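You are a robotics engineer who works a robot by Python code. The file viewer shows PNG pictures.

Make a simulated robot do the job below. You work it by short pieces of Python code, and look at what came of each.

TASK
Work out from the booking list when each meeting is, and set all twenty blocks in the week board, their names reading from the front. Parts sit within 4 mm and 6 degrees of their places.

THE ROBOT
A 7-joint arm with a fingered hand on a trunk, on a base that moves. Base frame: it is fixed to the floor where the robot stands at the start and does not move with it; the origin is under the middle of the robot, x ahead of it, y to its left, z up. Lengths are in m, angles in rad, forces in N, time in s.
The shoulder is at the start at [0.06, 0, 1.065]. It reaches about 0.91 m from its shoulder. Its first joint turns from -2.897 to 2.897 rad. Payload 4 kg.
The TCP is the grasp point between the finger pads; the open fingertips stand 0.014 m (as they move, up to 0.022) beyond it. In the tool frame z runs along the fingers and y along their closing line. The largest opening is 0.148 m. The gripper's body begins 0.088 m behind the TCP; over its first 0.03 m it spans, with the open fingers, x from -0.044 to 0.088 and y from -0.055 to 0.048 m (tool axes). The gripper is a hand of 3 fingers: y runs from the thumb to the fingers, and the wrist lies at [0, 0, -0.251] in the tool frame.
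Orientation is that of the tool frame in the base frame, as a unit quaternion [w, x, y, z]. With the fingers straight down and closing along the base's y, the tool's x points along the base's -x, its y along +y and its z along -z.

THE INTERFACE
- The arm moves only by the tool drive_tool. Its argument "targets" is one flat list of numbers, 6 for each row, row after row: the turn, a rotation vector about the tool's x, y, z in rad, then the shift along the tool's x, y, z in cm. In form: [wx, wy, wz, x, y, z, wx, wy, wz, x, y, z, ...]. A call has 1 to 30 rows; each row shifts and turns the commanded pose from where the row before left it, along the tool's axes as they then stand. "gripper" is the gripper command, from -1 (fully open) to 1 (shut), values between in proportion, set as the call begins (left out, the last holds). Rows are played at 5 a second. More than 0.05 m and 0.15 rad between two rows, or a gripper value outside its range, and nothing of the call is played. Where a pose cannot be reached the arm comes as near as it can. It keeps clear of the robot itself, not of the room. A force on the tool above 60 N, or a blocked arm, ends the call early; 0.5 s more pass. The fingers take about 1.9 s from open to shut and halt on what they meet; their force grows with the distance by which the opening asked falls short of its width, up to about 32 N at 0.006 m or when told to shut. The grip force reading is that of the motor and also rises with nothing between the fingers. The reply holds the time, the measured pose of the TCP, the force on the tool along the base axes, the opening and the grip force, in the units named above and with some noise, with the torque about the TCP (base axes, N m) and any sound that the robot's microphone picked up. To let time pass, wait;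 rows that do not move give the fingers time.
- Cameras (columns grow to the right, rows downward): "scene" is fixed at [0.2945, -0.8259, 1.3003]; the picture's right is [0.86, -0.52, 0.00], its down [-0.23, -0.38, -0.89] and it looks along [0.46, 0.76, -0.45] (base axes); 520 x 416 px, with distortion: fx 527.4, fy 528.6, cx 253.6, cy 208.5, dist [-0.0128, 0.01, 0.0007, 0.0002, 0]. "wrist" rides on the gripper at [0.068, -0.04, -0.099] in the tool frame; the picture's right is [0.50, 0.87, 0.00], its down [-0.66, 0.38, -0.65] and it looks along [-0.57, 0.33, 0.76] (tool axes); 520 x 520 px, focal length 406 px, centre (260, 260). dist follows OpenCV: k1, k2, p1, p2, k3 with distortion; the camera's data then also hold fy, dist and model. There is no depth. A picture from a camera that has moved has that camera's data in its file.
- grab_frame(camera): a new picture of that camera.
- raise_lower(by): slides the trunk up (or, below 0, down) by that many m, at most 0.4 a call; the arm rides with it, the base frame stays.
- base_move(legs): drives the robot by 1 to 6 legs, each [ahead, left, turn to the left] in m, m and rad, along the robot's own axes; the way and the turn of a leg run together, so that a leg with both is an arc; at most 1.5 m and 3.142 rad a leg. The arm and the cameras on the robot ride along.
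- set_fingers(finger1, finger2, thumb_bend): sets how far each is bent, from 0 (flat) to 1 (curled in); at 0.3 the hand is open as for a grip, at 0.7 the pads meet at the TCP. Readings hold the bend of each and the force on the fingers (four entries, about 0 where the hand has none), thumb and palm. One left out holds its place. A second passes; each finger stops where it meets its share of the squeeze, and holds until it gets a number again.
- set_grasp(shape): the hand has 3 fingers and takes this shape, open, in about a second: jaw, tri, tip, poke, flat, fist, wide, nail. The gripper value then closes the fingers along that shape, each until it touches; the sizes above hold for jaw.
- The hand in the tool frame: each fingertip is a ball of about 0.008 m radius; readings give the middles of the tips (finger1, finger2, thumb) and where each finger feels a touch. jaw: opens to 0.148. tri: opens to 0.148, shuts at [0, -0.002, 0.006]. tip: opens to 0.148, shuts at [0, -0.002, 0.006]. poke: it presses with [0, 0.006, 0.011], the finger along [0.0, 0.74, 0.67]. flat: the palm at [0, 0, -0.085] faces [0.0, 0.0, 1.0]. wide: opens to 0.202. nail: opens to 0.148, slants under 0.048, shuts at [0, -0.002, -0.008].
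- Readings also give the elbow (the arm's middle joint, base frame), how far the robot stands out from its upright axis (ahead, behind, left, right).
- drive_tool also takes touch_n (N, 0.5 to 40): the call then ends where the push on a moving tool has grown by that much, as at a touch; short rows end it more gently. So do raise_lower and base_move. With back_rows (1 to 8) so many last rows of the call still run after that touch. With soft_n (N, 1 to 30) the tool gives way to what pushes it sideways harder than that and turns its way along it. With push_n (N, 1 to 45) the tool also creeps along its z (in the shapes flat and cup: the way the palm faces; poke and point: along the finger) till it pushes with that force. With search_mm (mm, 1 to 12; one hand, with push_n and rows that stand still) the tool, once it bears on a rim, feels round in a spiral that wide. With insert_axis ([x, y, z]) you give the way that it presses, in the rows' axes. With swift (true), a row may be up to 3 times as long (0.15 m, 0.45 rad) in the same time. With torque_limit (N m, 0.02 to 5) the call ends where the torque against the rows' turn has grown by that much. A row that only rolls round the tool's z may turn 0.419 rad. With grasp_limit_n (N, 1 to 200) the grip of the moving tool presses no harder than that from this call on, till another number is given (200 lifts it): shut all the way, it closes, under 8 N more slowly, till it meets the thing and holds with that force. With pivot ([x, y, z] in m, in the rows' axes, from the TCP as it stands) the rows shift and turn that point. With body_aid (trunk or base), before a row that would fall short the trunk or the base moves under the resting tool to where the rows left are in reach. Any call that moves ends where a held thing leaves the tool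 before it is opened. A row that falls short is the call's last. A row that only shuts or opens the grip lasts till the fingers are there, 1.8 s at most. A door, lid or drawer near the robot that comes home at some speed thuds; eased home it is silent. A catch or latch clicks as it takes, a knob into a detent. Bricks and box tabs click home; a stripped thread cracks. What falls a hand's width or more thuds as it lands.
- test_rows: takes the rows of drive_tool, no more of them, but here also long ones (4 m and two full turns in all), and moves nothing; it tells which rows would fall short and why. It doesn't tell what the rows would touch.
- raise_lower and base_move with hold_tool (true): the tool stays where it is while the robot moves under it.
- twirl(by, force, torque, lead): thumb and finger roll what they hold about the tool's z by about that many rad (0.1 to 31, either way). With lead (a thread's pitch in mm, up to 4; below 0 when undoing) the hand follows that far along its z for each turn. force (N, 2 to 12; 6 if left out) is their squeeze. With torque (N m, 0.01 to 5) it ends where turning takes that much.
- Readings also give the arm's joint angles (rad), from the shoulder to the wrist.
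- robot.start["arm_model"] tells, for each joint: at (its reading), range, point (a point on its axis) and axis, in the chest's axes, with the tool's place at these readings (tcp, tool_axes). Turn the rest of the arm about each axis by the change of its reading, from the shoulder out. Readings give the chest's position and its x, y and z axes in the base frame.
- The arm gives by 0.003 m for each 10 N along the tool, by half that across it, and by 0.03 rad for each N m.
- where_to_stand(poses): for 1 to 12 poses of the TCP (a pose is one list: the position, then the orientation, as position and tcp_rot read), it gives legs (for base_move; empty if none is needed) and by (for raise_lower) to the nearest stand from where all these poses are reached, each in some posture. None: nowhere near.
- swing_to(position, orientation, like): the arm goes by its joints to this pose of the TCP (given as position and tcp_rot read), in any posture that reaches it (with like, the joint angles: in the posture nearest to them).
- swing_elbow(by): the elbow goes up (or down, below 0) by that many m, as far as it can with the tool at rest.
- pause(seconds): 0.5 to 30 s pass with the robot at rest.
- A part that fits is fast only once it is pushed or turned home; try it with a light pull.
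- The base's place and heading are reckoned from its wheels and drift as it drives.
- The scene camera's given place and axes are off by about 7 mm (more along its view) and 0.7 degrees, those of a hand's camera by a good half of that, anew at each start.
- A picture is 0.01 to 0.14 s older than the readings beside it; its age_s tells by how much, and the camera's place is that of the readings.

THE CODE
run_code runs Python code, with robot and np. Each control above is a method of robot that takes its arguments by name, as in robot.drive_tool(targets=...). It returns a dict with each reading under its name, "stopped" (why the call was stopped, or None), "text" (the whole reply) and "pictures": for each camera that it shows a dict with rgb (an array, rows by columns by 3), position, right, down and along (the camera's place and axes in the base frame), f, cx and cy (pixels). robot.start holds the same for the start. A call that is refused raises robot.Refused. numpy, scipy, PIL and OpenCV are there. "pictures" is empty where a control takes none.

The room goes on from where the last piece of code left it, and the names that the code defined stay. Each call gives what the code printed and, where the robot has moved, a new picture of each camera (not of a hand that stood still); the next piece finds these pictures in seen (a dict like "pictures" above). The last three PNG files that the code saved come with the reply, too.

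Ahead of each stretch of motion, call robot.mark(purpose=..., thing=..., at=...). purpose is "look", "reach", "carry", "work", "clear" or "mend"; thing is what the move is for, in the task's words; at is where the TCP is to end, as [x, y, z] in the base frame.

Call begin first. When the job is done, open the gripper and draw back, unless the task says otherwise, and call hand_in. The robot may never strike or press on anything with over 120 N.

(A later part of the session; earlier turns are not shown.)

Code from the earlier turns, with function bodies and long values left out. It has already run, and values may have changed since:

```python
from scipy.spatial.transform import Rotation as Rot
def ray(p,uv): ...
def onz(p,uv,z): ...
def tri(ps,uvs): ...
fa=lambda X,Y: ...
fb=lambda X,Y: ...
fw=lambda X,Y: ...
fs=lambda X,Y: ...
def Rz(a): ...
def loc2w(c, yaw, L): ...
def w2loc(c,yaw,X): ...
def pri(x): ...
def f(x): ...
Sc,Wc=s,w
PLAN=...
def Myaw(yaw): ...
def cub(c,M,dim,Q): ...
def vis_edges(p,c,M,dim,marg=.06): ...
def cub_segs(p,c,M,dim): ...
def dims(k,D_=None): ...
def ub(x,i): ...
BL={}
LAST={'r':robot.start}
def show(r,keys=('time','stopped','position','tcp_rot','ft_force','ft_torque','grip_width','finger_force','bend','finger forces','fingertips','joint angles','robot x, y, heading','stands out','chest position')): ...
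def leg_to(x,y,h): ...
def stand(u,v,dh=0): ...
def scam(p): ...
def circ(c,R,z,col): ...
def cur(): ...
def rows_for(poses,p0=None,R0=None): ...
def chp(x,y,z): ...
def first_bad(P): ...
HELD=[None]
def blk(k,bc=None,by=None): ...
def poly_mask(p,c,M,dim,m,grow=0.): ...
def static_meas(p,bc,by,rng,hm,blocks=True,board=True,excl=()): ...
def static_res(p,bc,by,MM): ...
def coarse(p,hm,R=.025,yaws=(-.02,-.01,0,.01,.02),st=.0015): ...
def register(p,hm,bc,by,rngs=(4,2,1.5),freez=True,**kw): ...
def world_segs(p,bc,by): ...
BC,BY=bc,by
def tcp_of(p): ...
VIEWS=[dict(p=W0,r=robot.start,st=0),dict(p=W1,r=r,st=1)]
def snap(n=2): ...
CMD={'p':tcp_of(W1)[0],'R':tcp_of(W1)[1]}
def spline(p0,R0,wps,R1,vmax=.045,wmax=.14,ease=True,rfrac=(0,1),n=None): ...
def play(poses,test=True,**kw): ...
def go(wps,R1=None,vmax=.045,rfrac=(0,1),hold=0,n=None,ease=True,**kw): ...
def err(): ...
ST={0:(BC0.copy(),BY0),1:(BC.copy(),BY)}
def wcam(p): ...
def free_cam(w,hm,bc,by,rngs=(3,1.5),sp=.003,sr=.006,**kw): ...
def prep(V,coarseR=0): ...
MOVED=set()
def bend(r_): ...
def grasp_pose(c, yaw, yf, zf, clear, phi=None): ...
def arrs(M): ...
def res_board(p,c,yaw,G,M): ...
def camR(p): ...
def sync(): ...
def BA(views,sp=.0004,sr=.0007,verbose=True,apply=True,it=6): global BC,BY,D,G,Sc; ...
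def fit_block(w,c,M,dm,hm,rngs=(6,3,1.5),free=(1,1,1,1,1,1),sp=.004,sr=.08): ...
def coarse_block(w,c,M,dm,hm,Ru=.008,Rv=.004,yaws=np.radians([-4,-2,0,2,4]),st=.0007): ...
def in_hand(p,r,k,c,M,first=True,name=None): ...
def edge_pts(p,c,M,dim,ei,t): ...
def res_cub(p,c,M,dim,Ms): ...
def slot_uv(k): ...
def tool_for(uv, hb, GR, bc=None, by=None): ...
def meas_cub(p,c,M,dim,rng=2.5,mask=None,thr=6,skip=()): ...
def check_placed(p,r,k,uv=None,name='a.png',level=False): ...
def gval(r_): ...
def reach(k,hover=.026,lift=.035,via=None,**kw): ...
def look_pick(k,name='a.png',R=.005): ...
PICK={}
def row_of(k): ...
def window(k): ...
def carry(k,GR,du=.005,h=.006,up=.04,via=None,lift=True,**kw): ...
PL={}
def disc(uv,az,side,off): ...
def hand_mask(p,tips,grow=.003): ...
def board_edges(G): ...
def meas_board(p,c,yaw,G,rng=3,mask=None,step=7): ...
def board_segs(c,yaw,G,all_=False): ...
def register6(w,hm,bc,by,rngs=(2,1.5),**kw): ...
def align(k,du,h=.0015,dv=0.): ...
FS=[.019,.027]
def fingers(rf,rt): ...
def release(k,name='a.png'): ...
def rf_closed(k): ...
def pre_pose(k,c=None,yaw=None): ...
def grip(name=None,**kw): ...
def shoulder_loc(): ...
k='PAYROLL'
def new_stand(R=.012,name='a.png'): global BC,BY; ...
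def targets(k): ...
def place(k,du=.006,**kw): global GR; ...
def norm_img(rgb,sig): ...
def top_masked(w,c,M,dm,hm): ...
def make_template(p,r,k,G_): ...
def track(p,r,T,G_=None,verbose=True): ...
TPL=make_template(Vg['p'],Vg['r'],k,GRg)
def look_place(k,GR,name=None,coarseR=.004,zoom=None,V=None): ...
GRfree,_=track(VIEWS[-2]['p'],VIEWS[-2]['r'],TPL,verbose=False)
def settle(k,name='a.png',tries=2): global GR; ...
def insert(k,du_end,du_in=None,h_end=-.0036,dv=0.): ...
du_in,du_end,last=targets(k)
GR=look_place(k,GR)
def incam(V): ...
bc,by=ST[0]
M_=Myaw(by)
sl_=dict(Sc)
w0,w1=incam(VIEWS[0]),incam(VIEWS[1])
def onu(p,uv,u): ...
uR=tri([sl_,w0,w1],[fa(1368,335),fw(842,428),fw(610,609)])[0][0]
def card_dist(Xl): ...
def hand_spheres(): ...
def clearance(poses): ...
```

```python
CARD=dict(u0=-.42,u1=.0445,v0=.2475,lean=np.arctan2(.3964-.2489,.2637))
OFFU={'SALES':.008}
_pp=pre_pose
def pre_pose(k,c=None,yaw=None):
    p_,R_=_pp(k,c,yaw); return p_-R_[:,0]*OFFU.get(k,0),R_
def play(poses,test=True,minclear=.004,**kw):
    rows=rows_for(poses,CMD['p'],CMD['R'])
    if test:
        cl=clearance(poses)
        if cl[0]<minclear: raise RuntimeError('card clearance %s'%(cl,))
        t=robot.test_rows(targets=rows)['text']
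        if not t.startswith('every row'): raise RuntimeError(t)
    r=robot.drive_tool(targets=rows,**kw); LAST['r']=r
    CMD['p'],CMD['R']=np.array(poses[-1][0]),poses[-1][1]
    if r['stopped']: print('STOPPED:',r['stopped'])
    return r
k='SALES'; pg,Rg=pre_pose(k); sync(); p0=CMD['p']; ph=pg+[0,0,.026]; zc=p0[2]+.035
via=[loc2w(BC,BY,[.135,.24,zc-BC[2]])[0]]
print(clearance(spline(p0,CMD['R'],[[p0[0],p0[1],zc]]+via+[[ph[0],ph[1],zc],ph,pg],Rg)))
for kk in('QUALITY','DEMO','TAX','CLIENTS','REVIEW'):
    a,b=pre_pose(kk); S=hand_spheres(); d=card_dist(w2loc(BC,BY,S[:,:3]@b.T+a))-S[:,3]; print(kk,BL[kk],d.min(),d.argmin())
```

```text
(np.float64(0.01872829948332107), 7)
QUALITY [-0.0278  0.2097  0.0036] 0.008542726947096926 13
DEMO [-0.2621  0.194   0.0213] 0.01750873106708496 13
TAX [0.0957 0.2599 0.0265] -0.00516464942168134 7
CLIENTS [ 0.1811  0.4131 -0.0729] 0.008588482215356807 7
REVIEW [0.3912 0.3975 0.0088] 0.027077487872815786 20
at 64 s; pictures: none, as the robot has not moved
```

```python
def grip(name=None,**kw):
    global TPL
    k=PICK['k']; pg,Rg=pre_pose(k,PICK['c'],PICK['yaw']); sync()
    r=go([pg],Rg,vmax=.011,**kw)
    if r['stopped']: return None
    rf=rf_closed(k); rt=.042-rf/2-.004
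    if abs(rf-FS[0])<.0015: r=robot.set_fingers(thumb_bend=bend(rt)); LAST['r']=r; FS[1]=rt
    else: r=fingers(rf,rt)
    show(r,('time','ft_force','finger forces'))
    MOVED.add(k); HELD[0]=k; p=snap()
    Ge=in_hand(p,r,k,PICK['c'],PICK['M'],name=name)
    # template from the picture on the way in, where the whole block lay free and level
    V=VIEWS[-2]; pt,Rt=tcp_of(V['p']); TPL=make_template(V['p'],V['r'],k,(Rt.T@(PICK['c']-pt),Rt.T@PICK['M']))
    Gt,ncc=track(p,r,TPL,Ge,verbose=False); dd=1e3*Ge[1].T@(Gt[0]-Ge[0]); rv=Rot.from_matrix(Ge[1].T@Gt[1]).as_rotvec()
    print('  text vs edges mm',dd.round(2),'deg',np.degrees(rv).round(2),'ncc %.3f'%ncc)
    if ncc>.95 and np.abs(dd).max()<.8: Gm=((Ge[0]+Gt[0])/2,Ge[1]@Rot.from_rotvec(rv/2).as_matrix())
    elif ncc>.97: Gm=Gt; print('  using text')
    else: Gm=Ge; print('  using edges')
    TPL=make_template(p,r,k,Gm)
    # the block is known to roll about 1.7 deg and shift 0.6 mm in the pads once it leaves the table
    return Gm[0]+Gm[1]@[0,-.0006,0],Gm[1]@Rot.from_rotvec([.028,0,0]).as_matrix()
r=reach(k,via=via); look_pick(k); GR=grip('b.png')
```

```text
SALES seen: shift mm [0.3 1.3 1. ] vs reg [-0.   0.   0.1] dyaw -0.18 n 594 251 med 0.21 0.17
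  time 68.6
  ft_force [0.2, -0.5, 0.7]
  finger forces [3.6, 3.7, 0.0, 0.0, 7.5, 0.0]
SALES fit n 206 med 0.10 tips [[-11.3, 20.9, -1.3], [25.6, 20.6, -0.7], [7.5, -20.9, -5.9]] tilt deg [-0.12  0.19] bottom z-ZT 0.3
  text vs edges mm [ 0.02  0.04 -0.07] deg [-0.4   0.03 -0.05] ncc 0.999
at 69 s; pictures: scene, wrist, a.png, b.png
```

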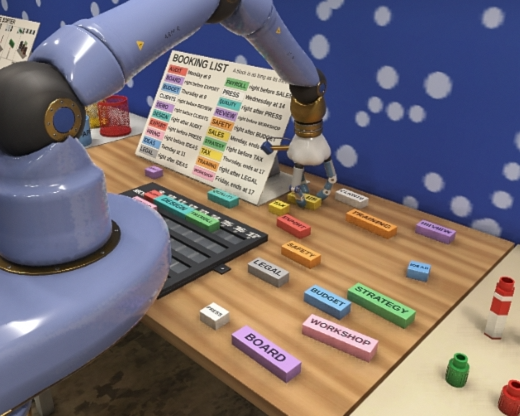

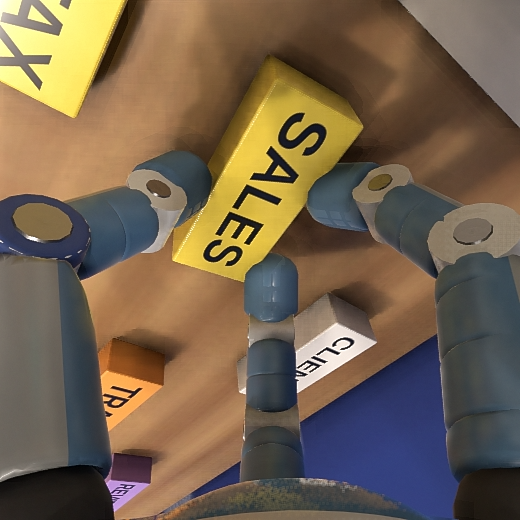

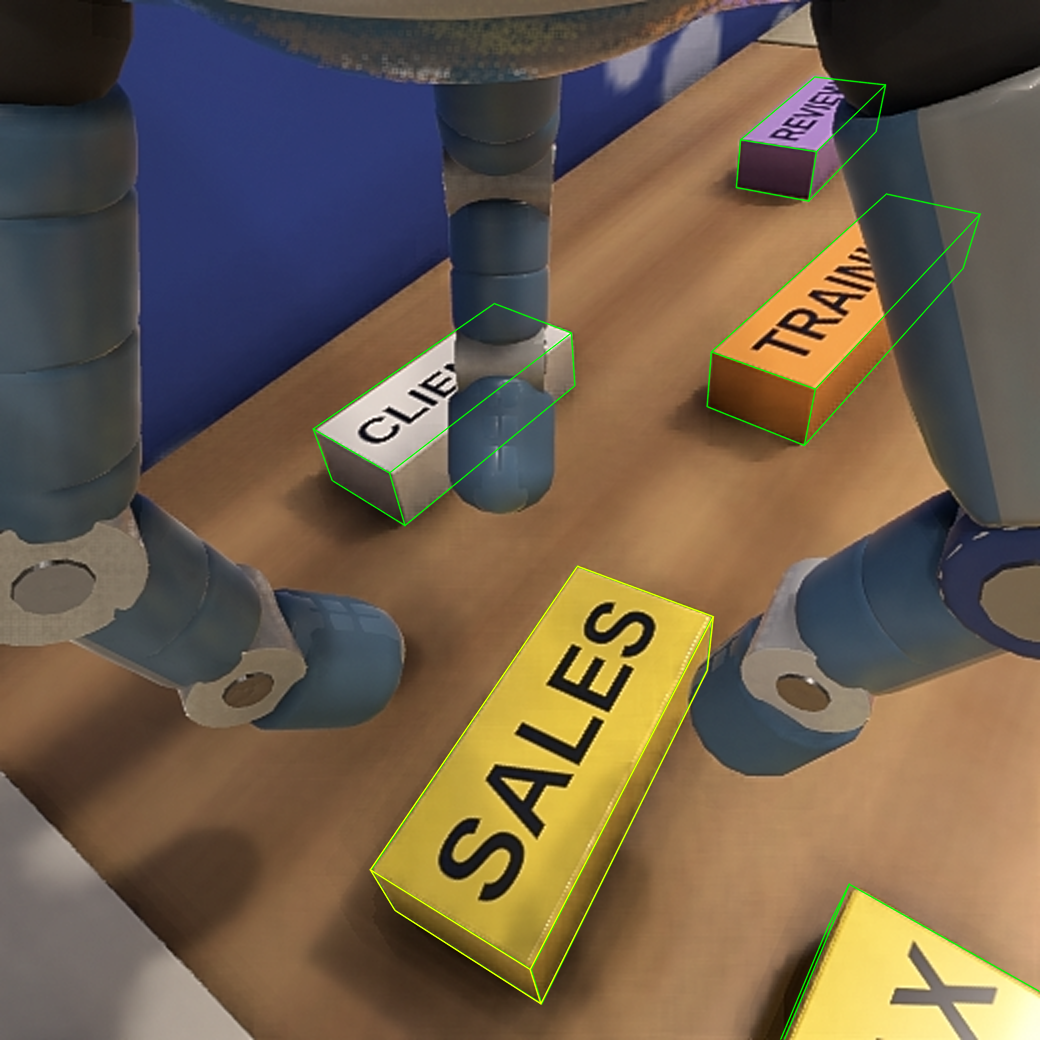

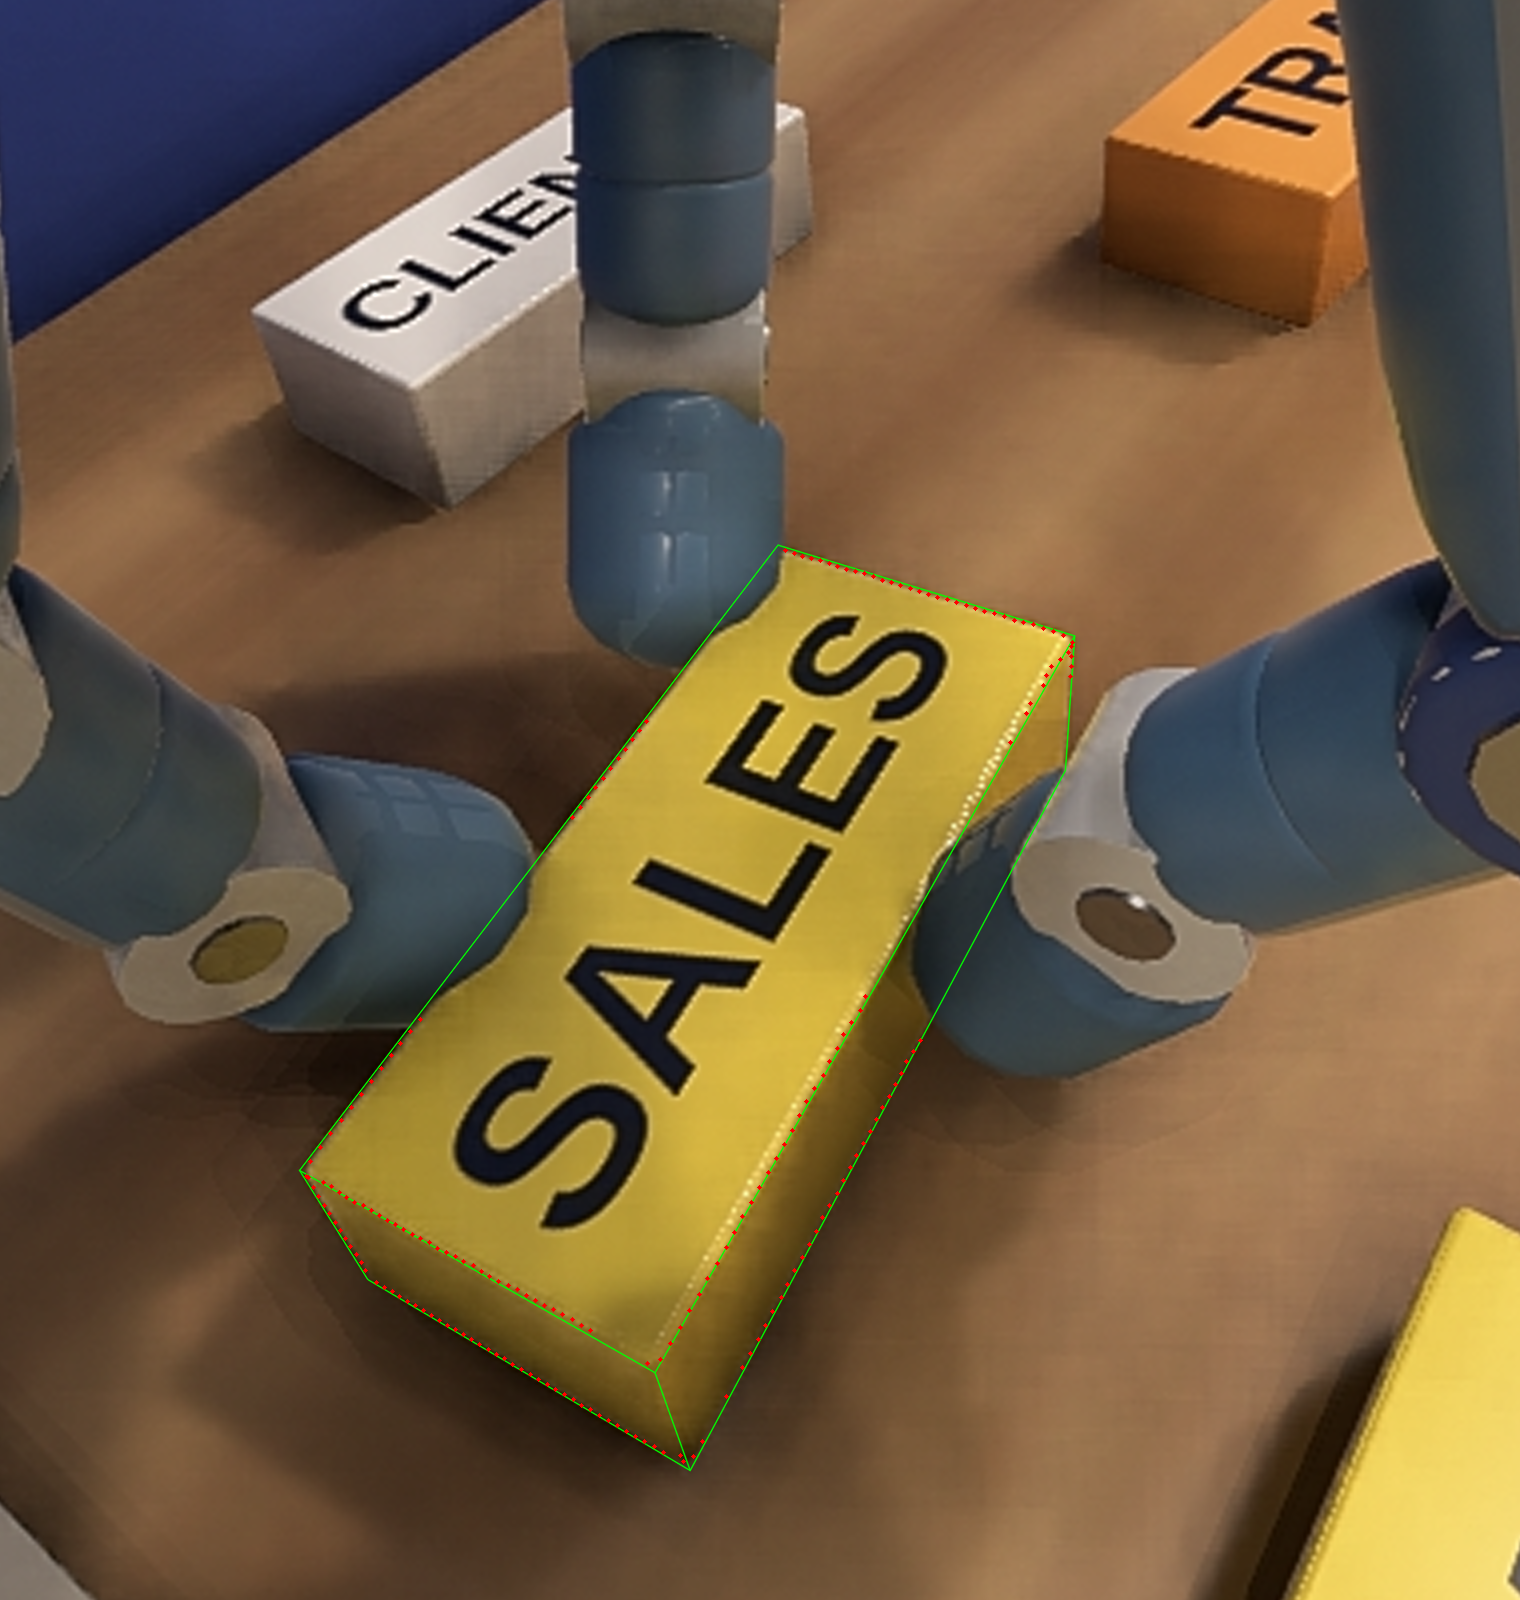

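```python
print(targets(k),window(k)); place(k,du=.004)
```

```text
(np.float64(-0.0007692249332331286), 0, True) (np.float64(-0.0019945684380202194), np.float64(0.0004561185715539623))
  time 71.0
  ft_force [-0.5, -0.7, -0.4]
  finger forces [4.2, 4.6, 0.0, 0.0, 8.8, 0.0]
SALES track ncc 0.999 moved in hand mm [-0.07 -0.26 -0.29] deg [ 1.2  -2.11 -0.76] tilt [ 2.04 -0.57]
  board [-1.2 -0.4 -0.4] 0.4 n 117 med 0.09 | du,dv,h [5.4  1.08 5.48] yaw -1.02 | 6dof [5.72 1.12 5.28] -1.00 win [-2.   0.5] F [-0.5, -0.7, -0.4]
SALES track ncc 0.999 moved in hand mm [-0.07 -0.27 -0.28] deg [ 1.21 -2.1  -0.76] tilt [0.14 0.22]
  board [-1.1  0.1  0.6] -0.9 n 99 med 0.05 | du,dv,h [-0.48 -0.55  2.13] yaw -0.00 | 6dof [-0.4  -0.66  1.99] -0.00 win [-2.   0.5] F [-0.2, -0.1, -0.2]
  time 73.1
  finger forces [4.3, 4.6, 0.0, 0.0, 8.7, 0.0]
SALES track ncc 0.999 moved in hand mm [-0.08 -0.27 -0.27] deg [ 1.25 -2.11 -0.77] tilt [0.28 0.22]
  board [0.1 0.3 1. ] 0.6 n 126 med 0.08 | du,dv,h [ 0.4   0.3  -3.34] yaw -0.14 | 6dof [ 0.51  0.29 -3.55] 0.01 win [-2.   0.5] F [0.2, 0.8, 0.7]
  time 74.1
  ft_force [0.4, -0.3, 0.7]
  finger forces [0.0, 0.0, 0.1, 0.0, 0.1, 0.1]
SALES placed: du,dv,dz mm [ 0.34 -0.87  0.41] yaw 0.23 tilt [-0.18  0.23] n 182 med 0.08
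SALES placed: du,dv,dz mm [ 0.52 -0.66  0.  ] yaw 0.12 tilt [0. 0.] n 181 med 0.21
at 74 s; pictures: scene, wrist, a.png
```

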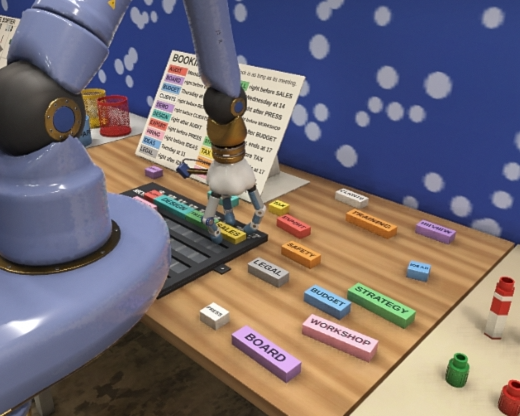

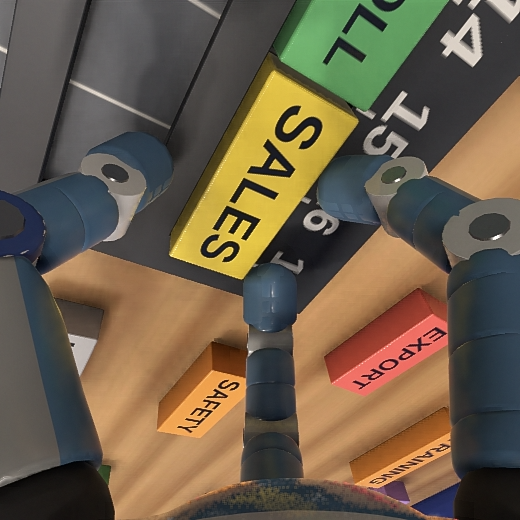

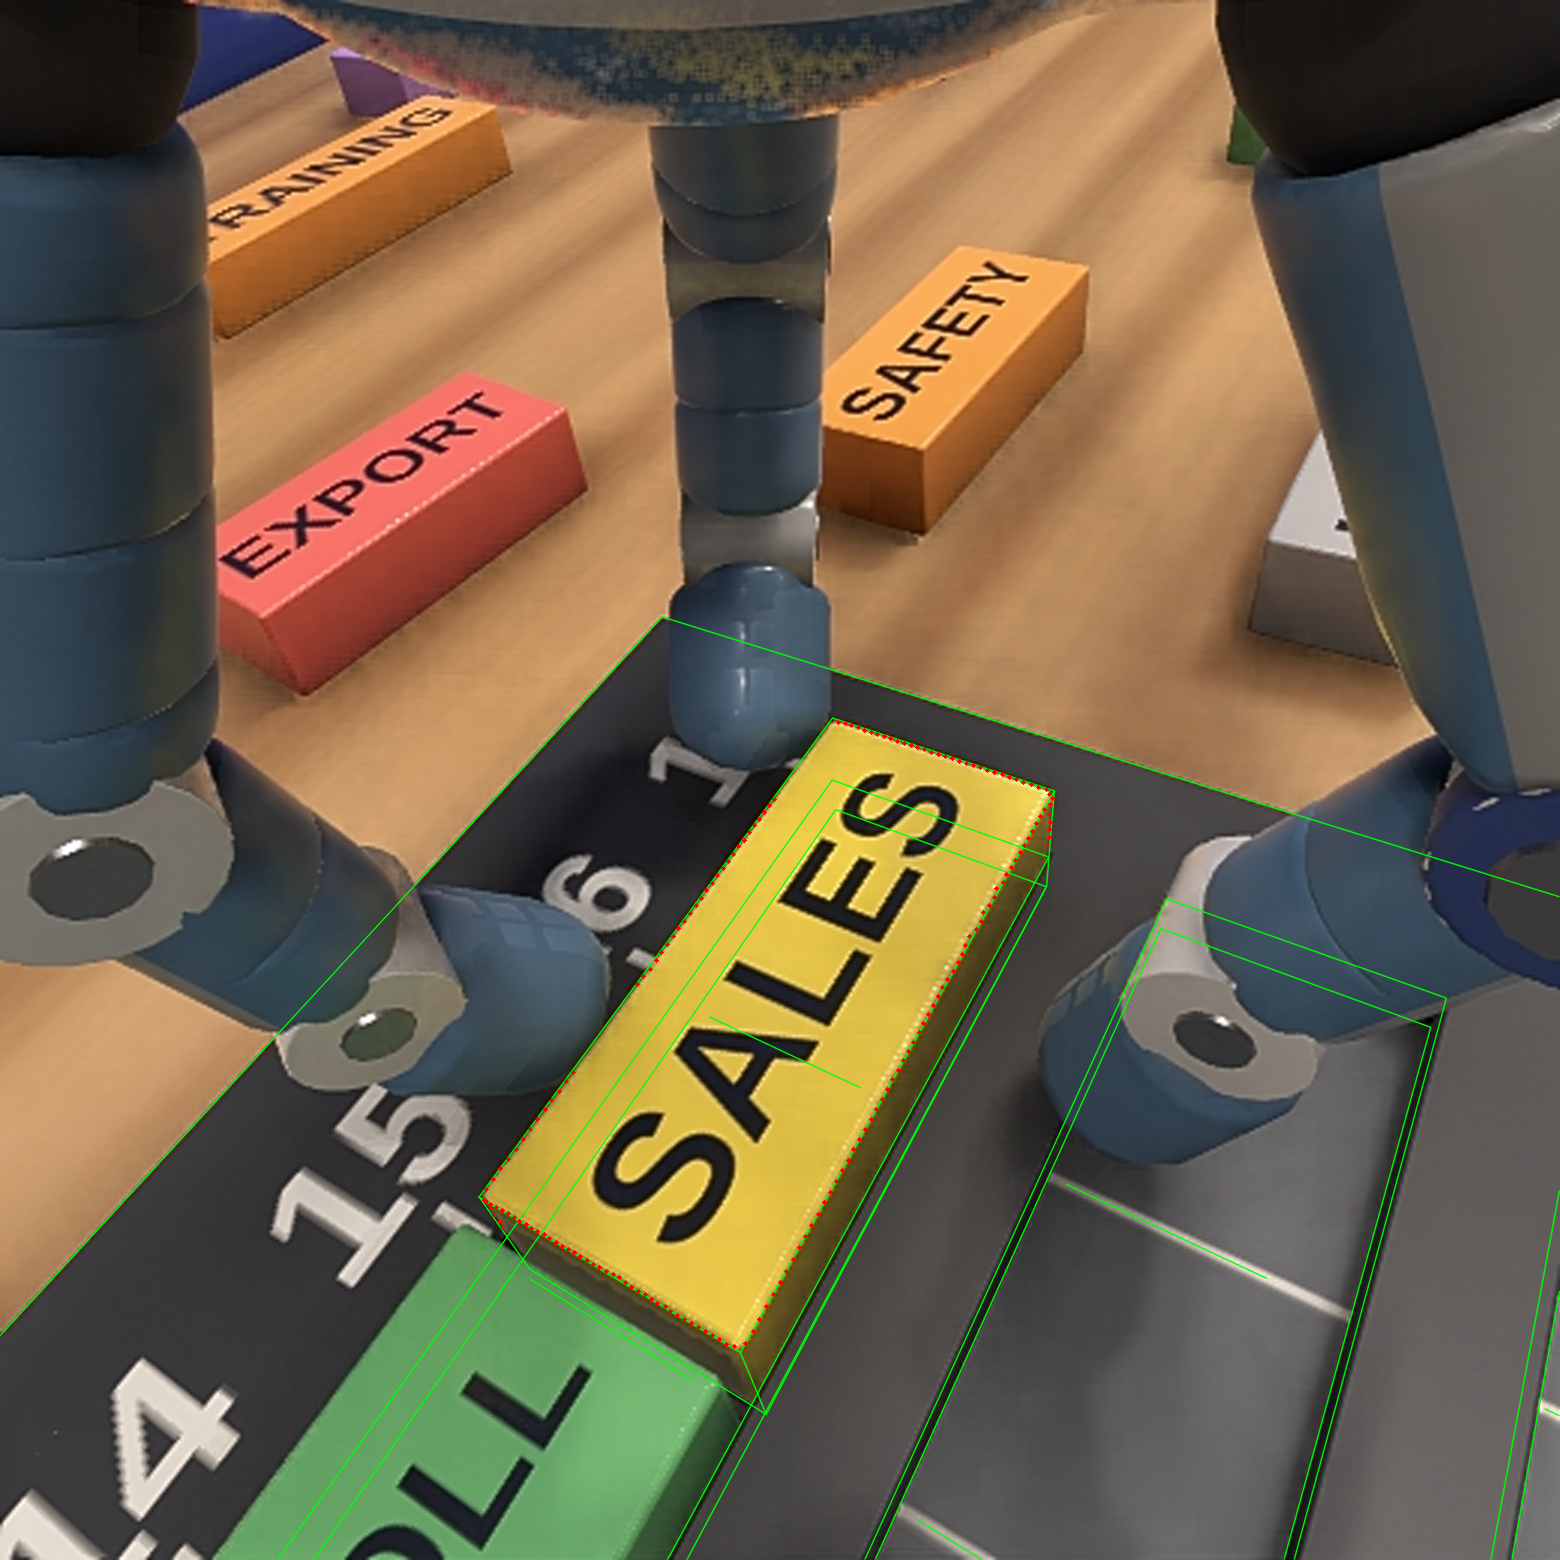

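```python
def pick(k,**kw):
    global GR
    r=reach(k,**kw)
    if r['stopped']: return False
    if PLAN[k][2]==1: fingers(.0135,.046)
    look_pick(k)
    if np.linalg.norm(PICK['c']-blk(k)[0])>.005 or abs(PICK['yaw']-BY-BL[k][2])>.05: print('pick doubtful'); return False
    GR=grip('b.png'); return GR is not None
k='IDEAS'; pick(k)
```

```text
IDEAS seen: shift mm [-0.2  0.4  0.9] vs reg [-0.  0.  0.] dyaw -0.02 n 193 193 med 0.13 0.13
  time 80.7
  ft_force [-0.4, -0.2, 1.1]
  finger forces [2.3, 2.6, 0.0, 0.0, 5.5, 0.1]
IDEAS fit n 144 med 0.09 tips [[-11.5, 21.4, 1.1], [12.2, 21.5, -0.3], [0.7, -21.6, -5.5]] tilt deg [0.82 0.22] bottom z-ZT 0.5
  text vs edges mm [ 0.27 -0.07 -0.11] deg [ 0.29  0.81 -0.17] ncc 0.998
at 81 s; pictures: scene, wrist, a.png, b.png
```

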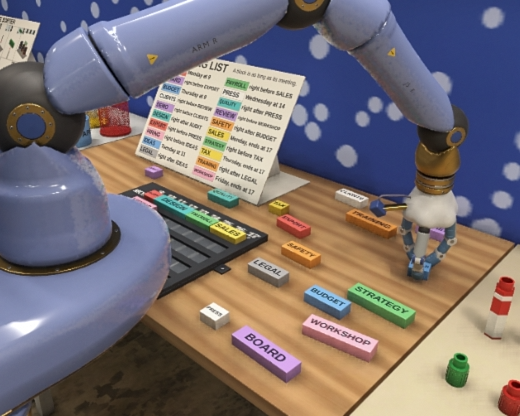

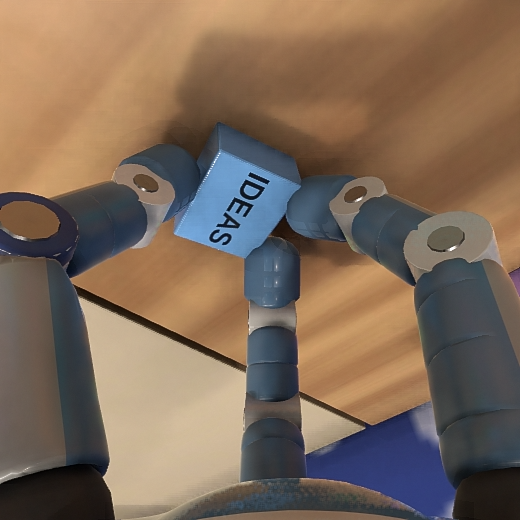

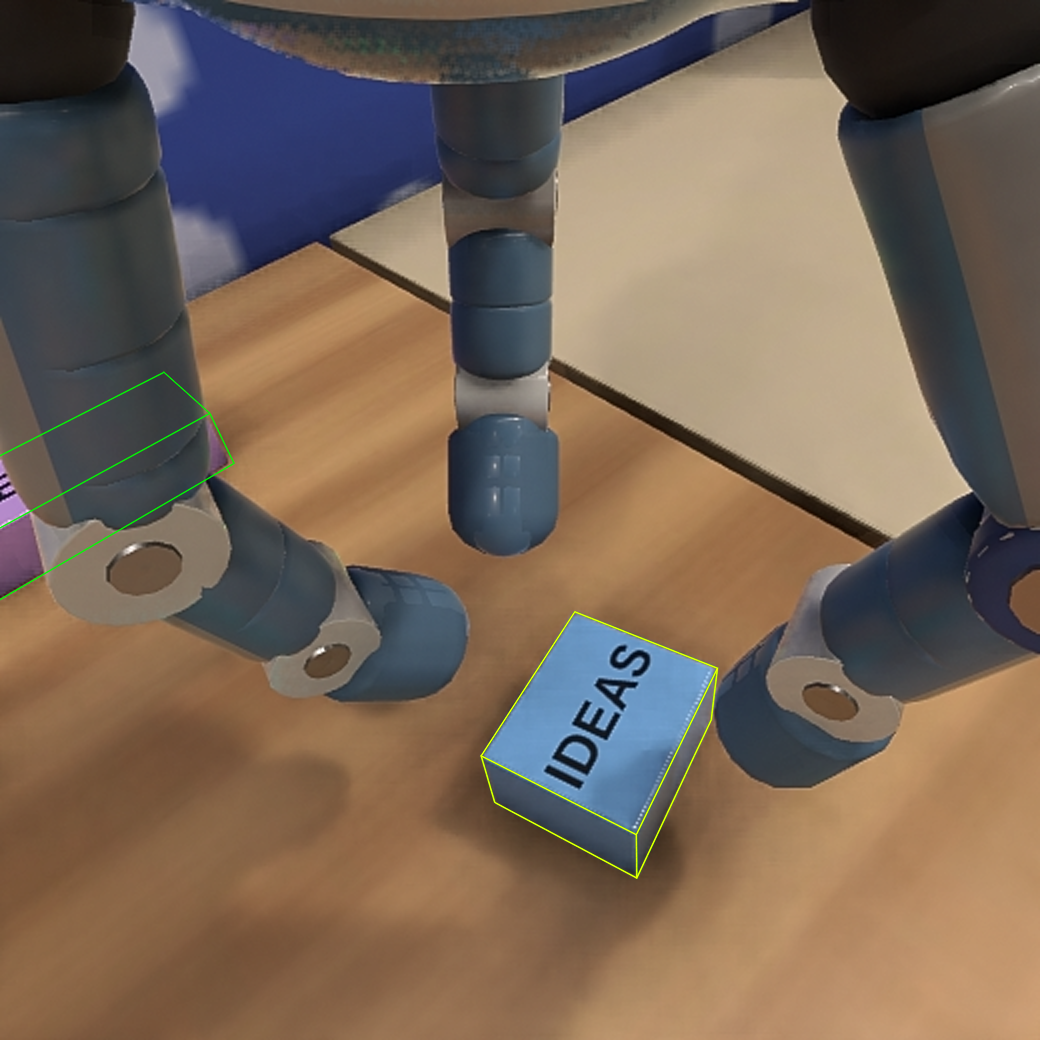

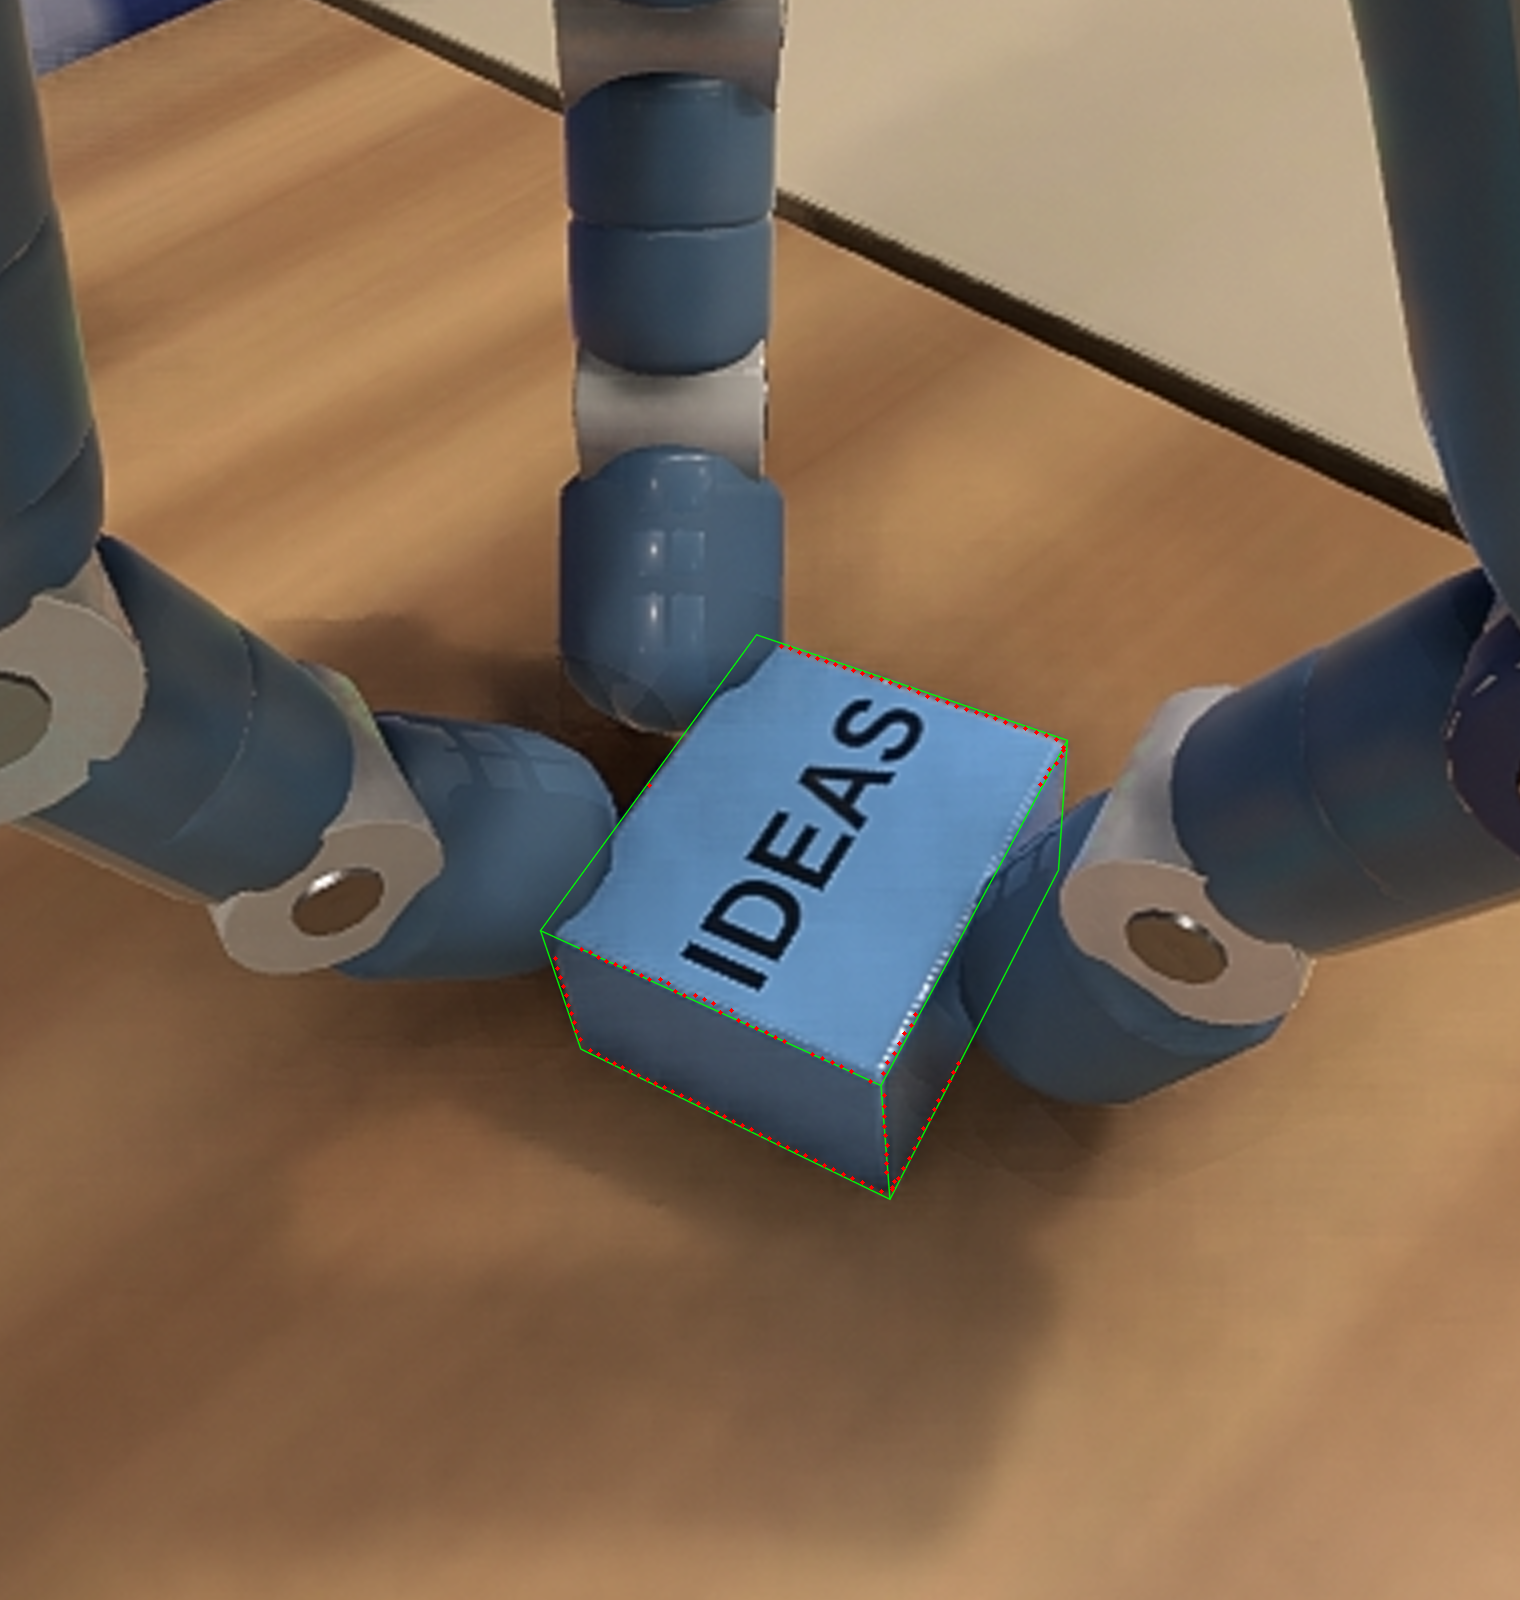

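```python
print(targets(k)); place(k)
```

```text
(np.float64(0.00023301633256671435), np.float64(-0.0009359503226206767), False)
  time 84.2
  ft_force [-0.1, 0.2, 0.9]
  finger forces [3.6, 3.6, 0.0, 0.0, 7.0, 0.0]
IDEAS track ncc 0.998 moved in hand mm [ 0.04 -0.14  0.35] deg [2.32 0.57 0.12] tilt [-0.65  0.94]
  board [-1.  -0.3  1.5] 1.4 n 254 med 0.14 | du,dv,h [4.85 0.5  5.72] yaw 0.05 | 6dof [4.98 0.61 5.46] 0.01 win [ -1.2 180.5] F [-0.1, 0.2, 0.9]
IDEAS track ncc 0.998 moved in hand mm [ 0.02 -0.16  0.39] deg [2.38 0.61 0.13] tilt [-0.15  0.26]
  board [0.1 0.4 0.5] 1.7 n 243 med 0.18 | du,dv,h [1.08 0.47 1.35] yaw -0.02 | 6dof [1.26 0.56 0.98] -0.04 win [ -1.2 180.5] F [-0.6, -0.1, 0.3]
  time 86.1
  finger forces [3.5, 3.6, 0.0, 0.1, 7.3, 0.0]
IDEAS track ncc 0.998 moved in hand mm [ 0.03 -0.19  0.44] deg [2.31 0.35 0.06] tilt [0.17 0.25]
  board [-0.4  2.2 -0.3] 1.6 n 235 med 0.15 | du,dv,h [-0.88  0.14 -3.11] yaw -0.02 | 6dof [-0.74  0.27 -3.36] -0.06 win [ -1.2 180.5] F [0.2, -0.7, -0.5]
  time 87.3
  ft_force [-0.5, 0.3, 0.0]
  finger forces [0.1, 0.1, 0.0, 0.0, 0.0, 0.1]
IDEAS placed: du,dv,dz mm [-0.57 -0.5  -0.04] yaw 0.33 tilt [-0.13  0.49] n 88 med 0.07
IDEAS placed: du,dv,dz mm [-0.64 -0.48  0.  ] yaw 0.24 tilt [0. 0.] n 87 med 0.11
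at 87 s; pictures: scene, wrist, a.png
```

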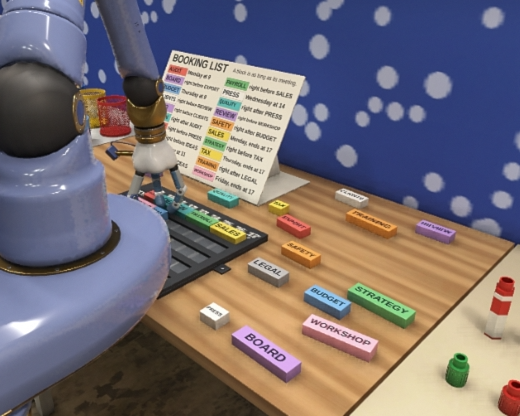

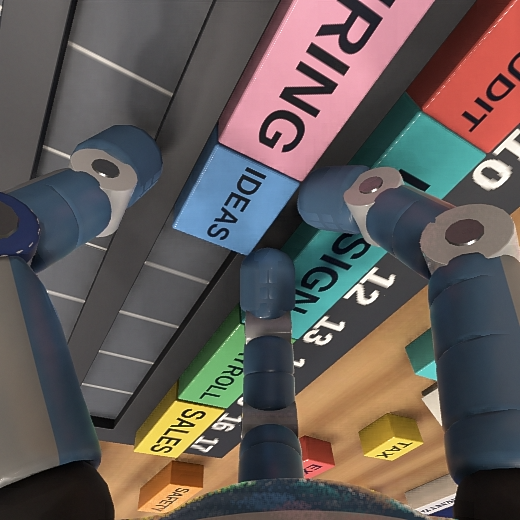

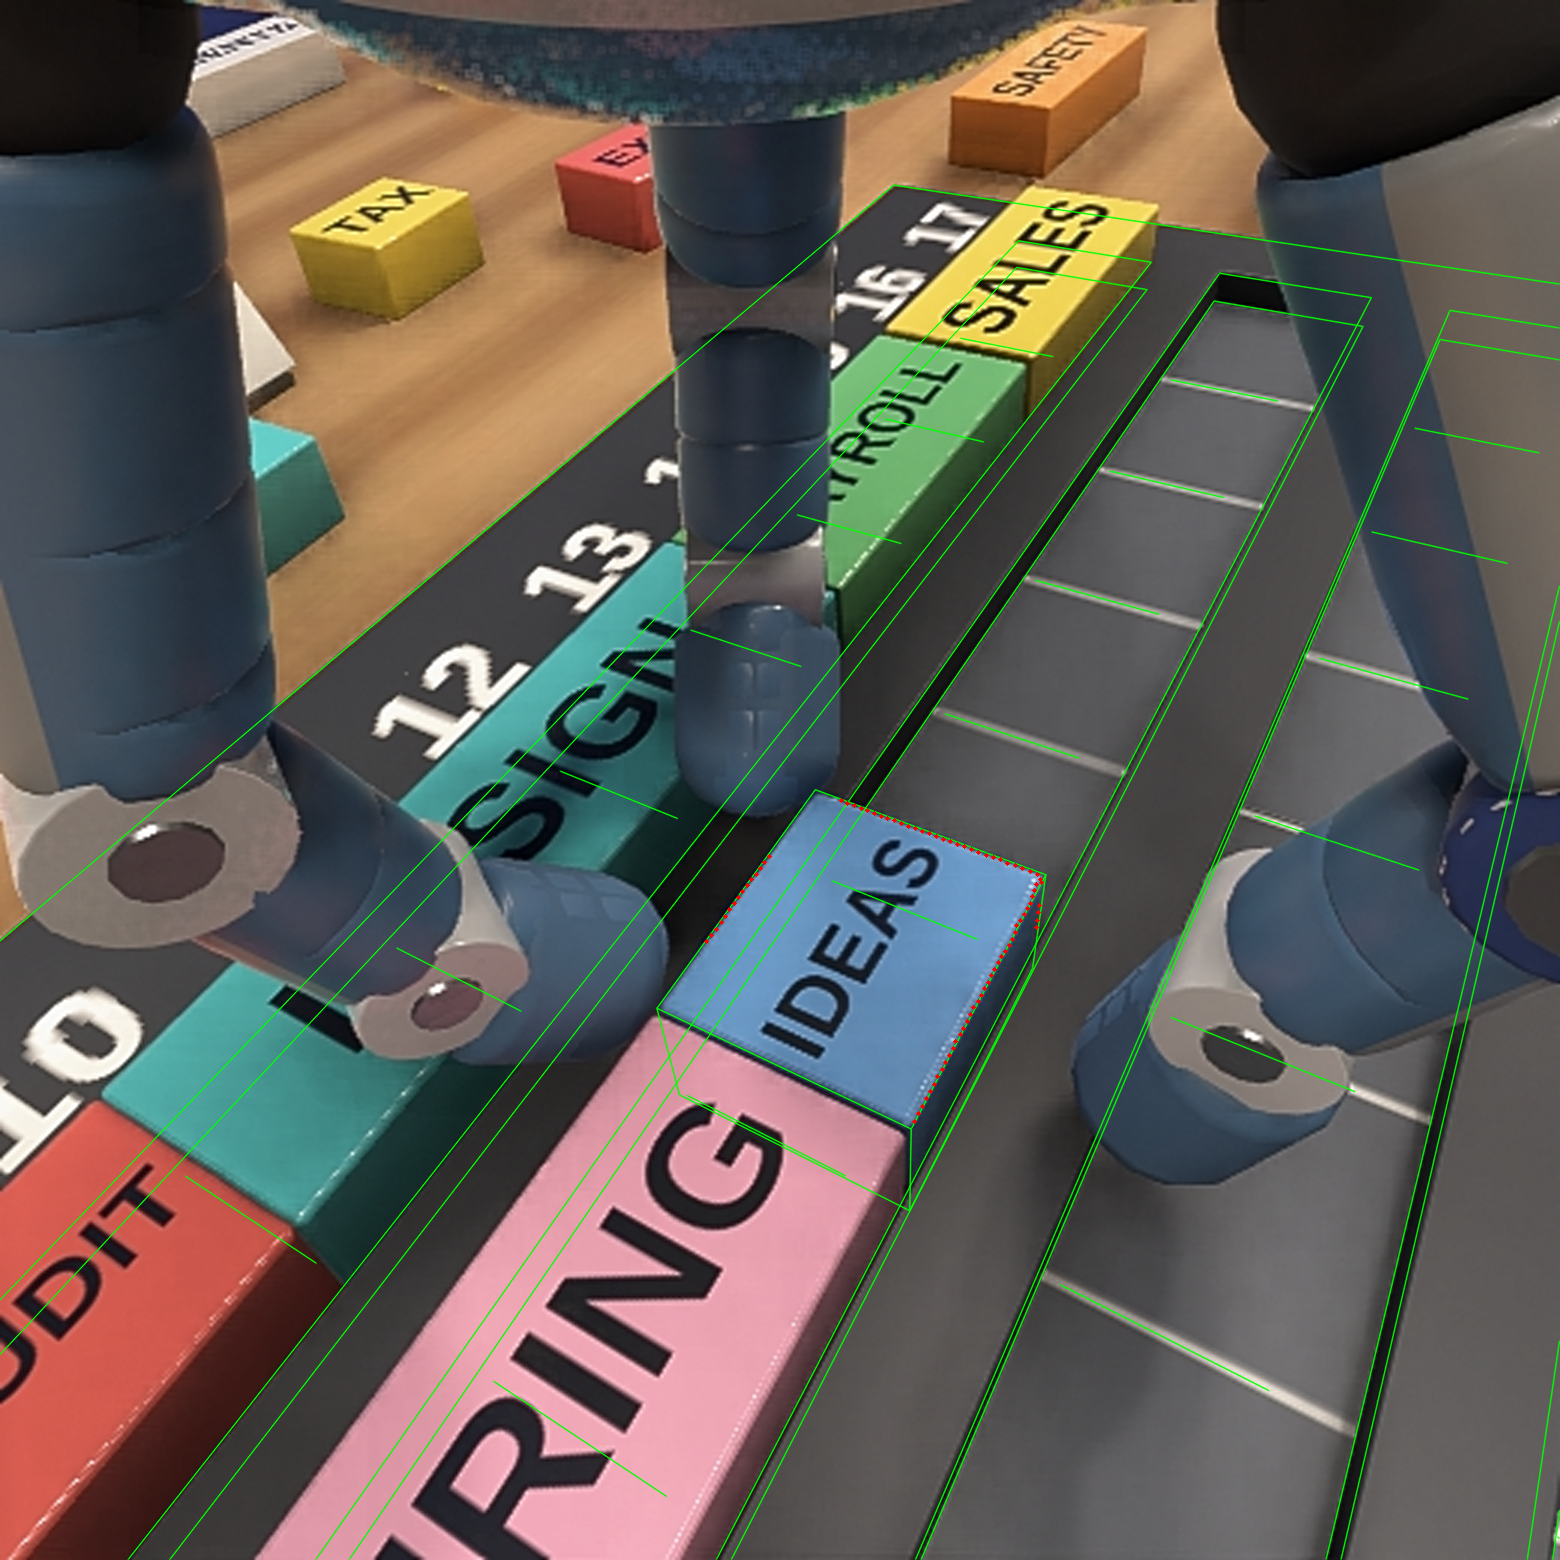

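```python
def do(k,du=None,pick_kw={},place_kw={}):
    if not pick(k,**pick_kw): return False
    if min(LAST['r']['finger forces'][0],LAST['r']['finger forces'][1])<1 or LAST['r']['finger forces'][4]<3: print('weak grip'); return False
    lo,hi=window(k); i=row_of(k).index(k)
    return place(k,du=du if du is not None else (.003 if i==0 else .0045),**place_kw)
k='LEGAL'; print(FS); do(k)
```

```text
[0.0185, 0.045750000000000006]
LEGAL seen: shift mm [-1.1  1.  -0.2] vs reg [ 0.1 -0.1 -0. ] dyaw 0.09 n 734 245 med 0.11 0.14
  time 92.4
  ft_force [-1.6, -0.2, 1.0]
  finger forces [2.6, 2.5, 0.1, 0.0, 5.4, 0.1]
LEGAL fit n 168 med 0.14 tips [[-15.9, 21.0, 0.1], [19.0, 21.5, 0.1], [0.8, -21.2, -4.8]] tilt deg [-0.09 -0.74] bottom z-ZT 1.4
  text vs edges mm [ 0.04 -0.01 -0.06] deg [-0.34  0.03 -0.21] ncc 0.998
  time 94.9
  ft_force [0.1, 0.0, -0.4]
  finger forces [3.7, 3.9, 0.0, 0.0, 7.4, 0.1]
LEGAL track ncc 0.999 moved in hand mm [-0.2 -0.6 -0. ] deg [0.85 0.87 1.02] tilt [-0.97 -0.59]
  board [-0.9  2.2  1.5] 0.2 n 195 med 0.11 | du,dv,h [ 4.84 -0.23  3.96] yaw 1.05 | 6dof [ 5.01 -0.21  3.63] 1.09 win [ -1.3 108.5] F [0.1, 0.0, -0.4]
LEGAL track ncc 0.999 moved in hand mm [-0.21 -0.61  0.01] deg [0.88 0.89 1.03] tilt [-0.25  0.09]
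  board [-0.9  1.4  1.5] -0.2 n 216 med 0.12 | du,dv,h [-0.44  0.39  1.58] yaw 0.15 | 6dof [-0.31  0.41  1.22] 0.19 win [ -1.3 108.5] F [-0.5, -1.1, 0.1]
  time 96.9
  finger forces [3.7, 3.9, 0.0, 0.0, 7.4, 0.0]
LEGAL track ncc 0.999 moved in hand mm [-0.17 -0.61  0.01] deg [1.   0.85 1.03] tilt [-0.2   0.21]
  board [-0.8  1.4  0.7] 1.3 n 238 med 0.14 | du,dv,h [-1.74 -0.37 -2.59] yaw 0.18 | 6dof [-1.59 -0.35 -3.  ] 0.23 win [ -1.3 108.5] F [0.2, -0.5, -1.1]
  time 98.0
  ft_force [0.1, 0.7, -0.2]
  finger forces [0.1, 0.1, 0.0, 0.0, 0.0, 0.0]
LEGAL placed: du,dv,dz mm [-1.15 -0.33  0.09] yaw 0.28 tilt [-0.38  0.3 ] n 132 med 0.07
LEGAL placed: du,dv,dz mm [-1.29 -0.26  0.  ] yaw 0.09 tilt [-0.  0.] n 131 med 0.12
at 98 s; pictures: scene, wrist, b.png, a.png
```

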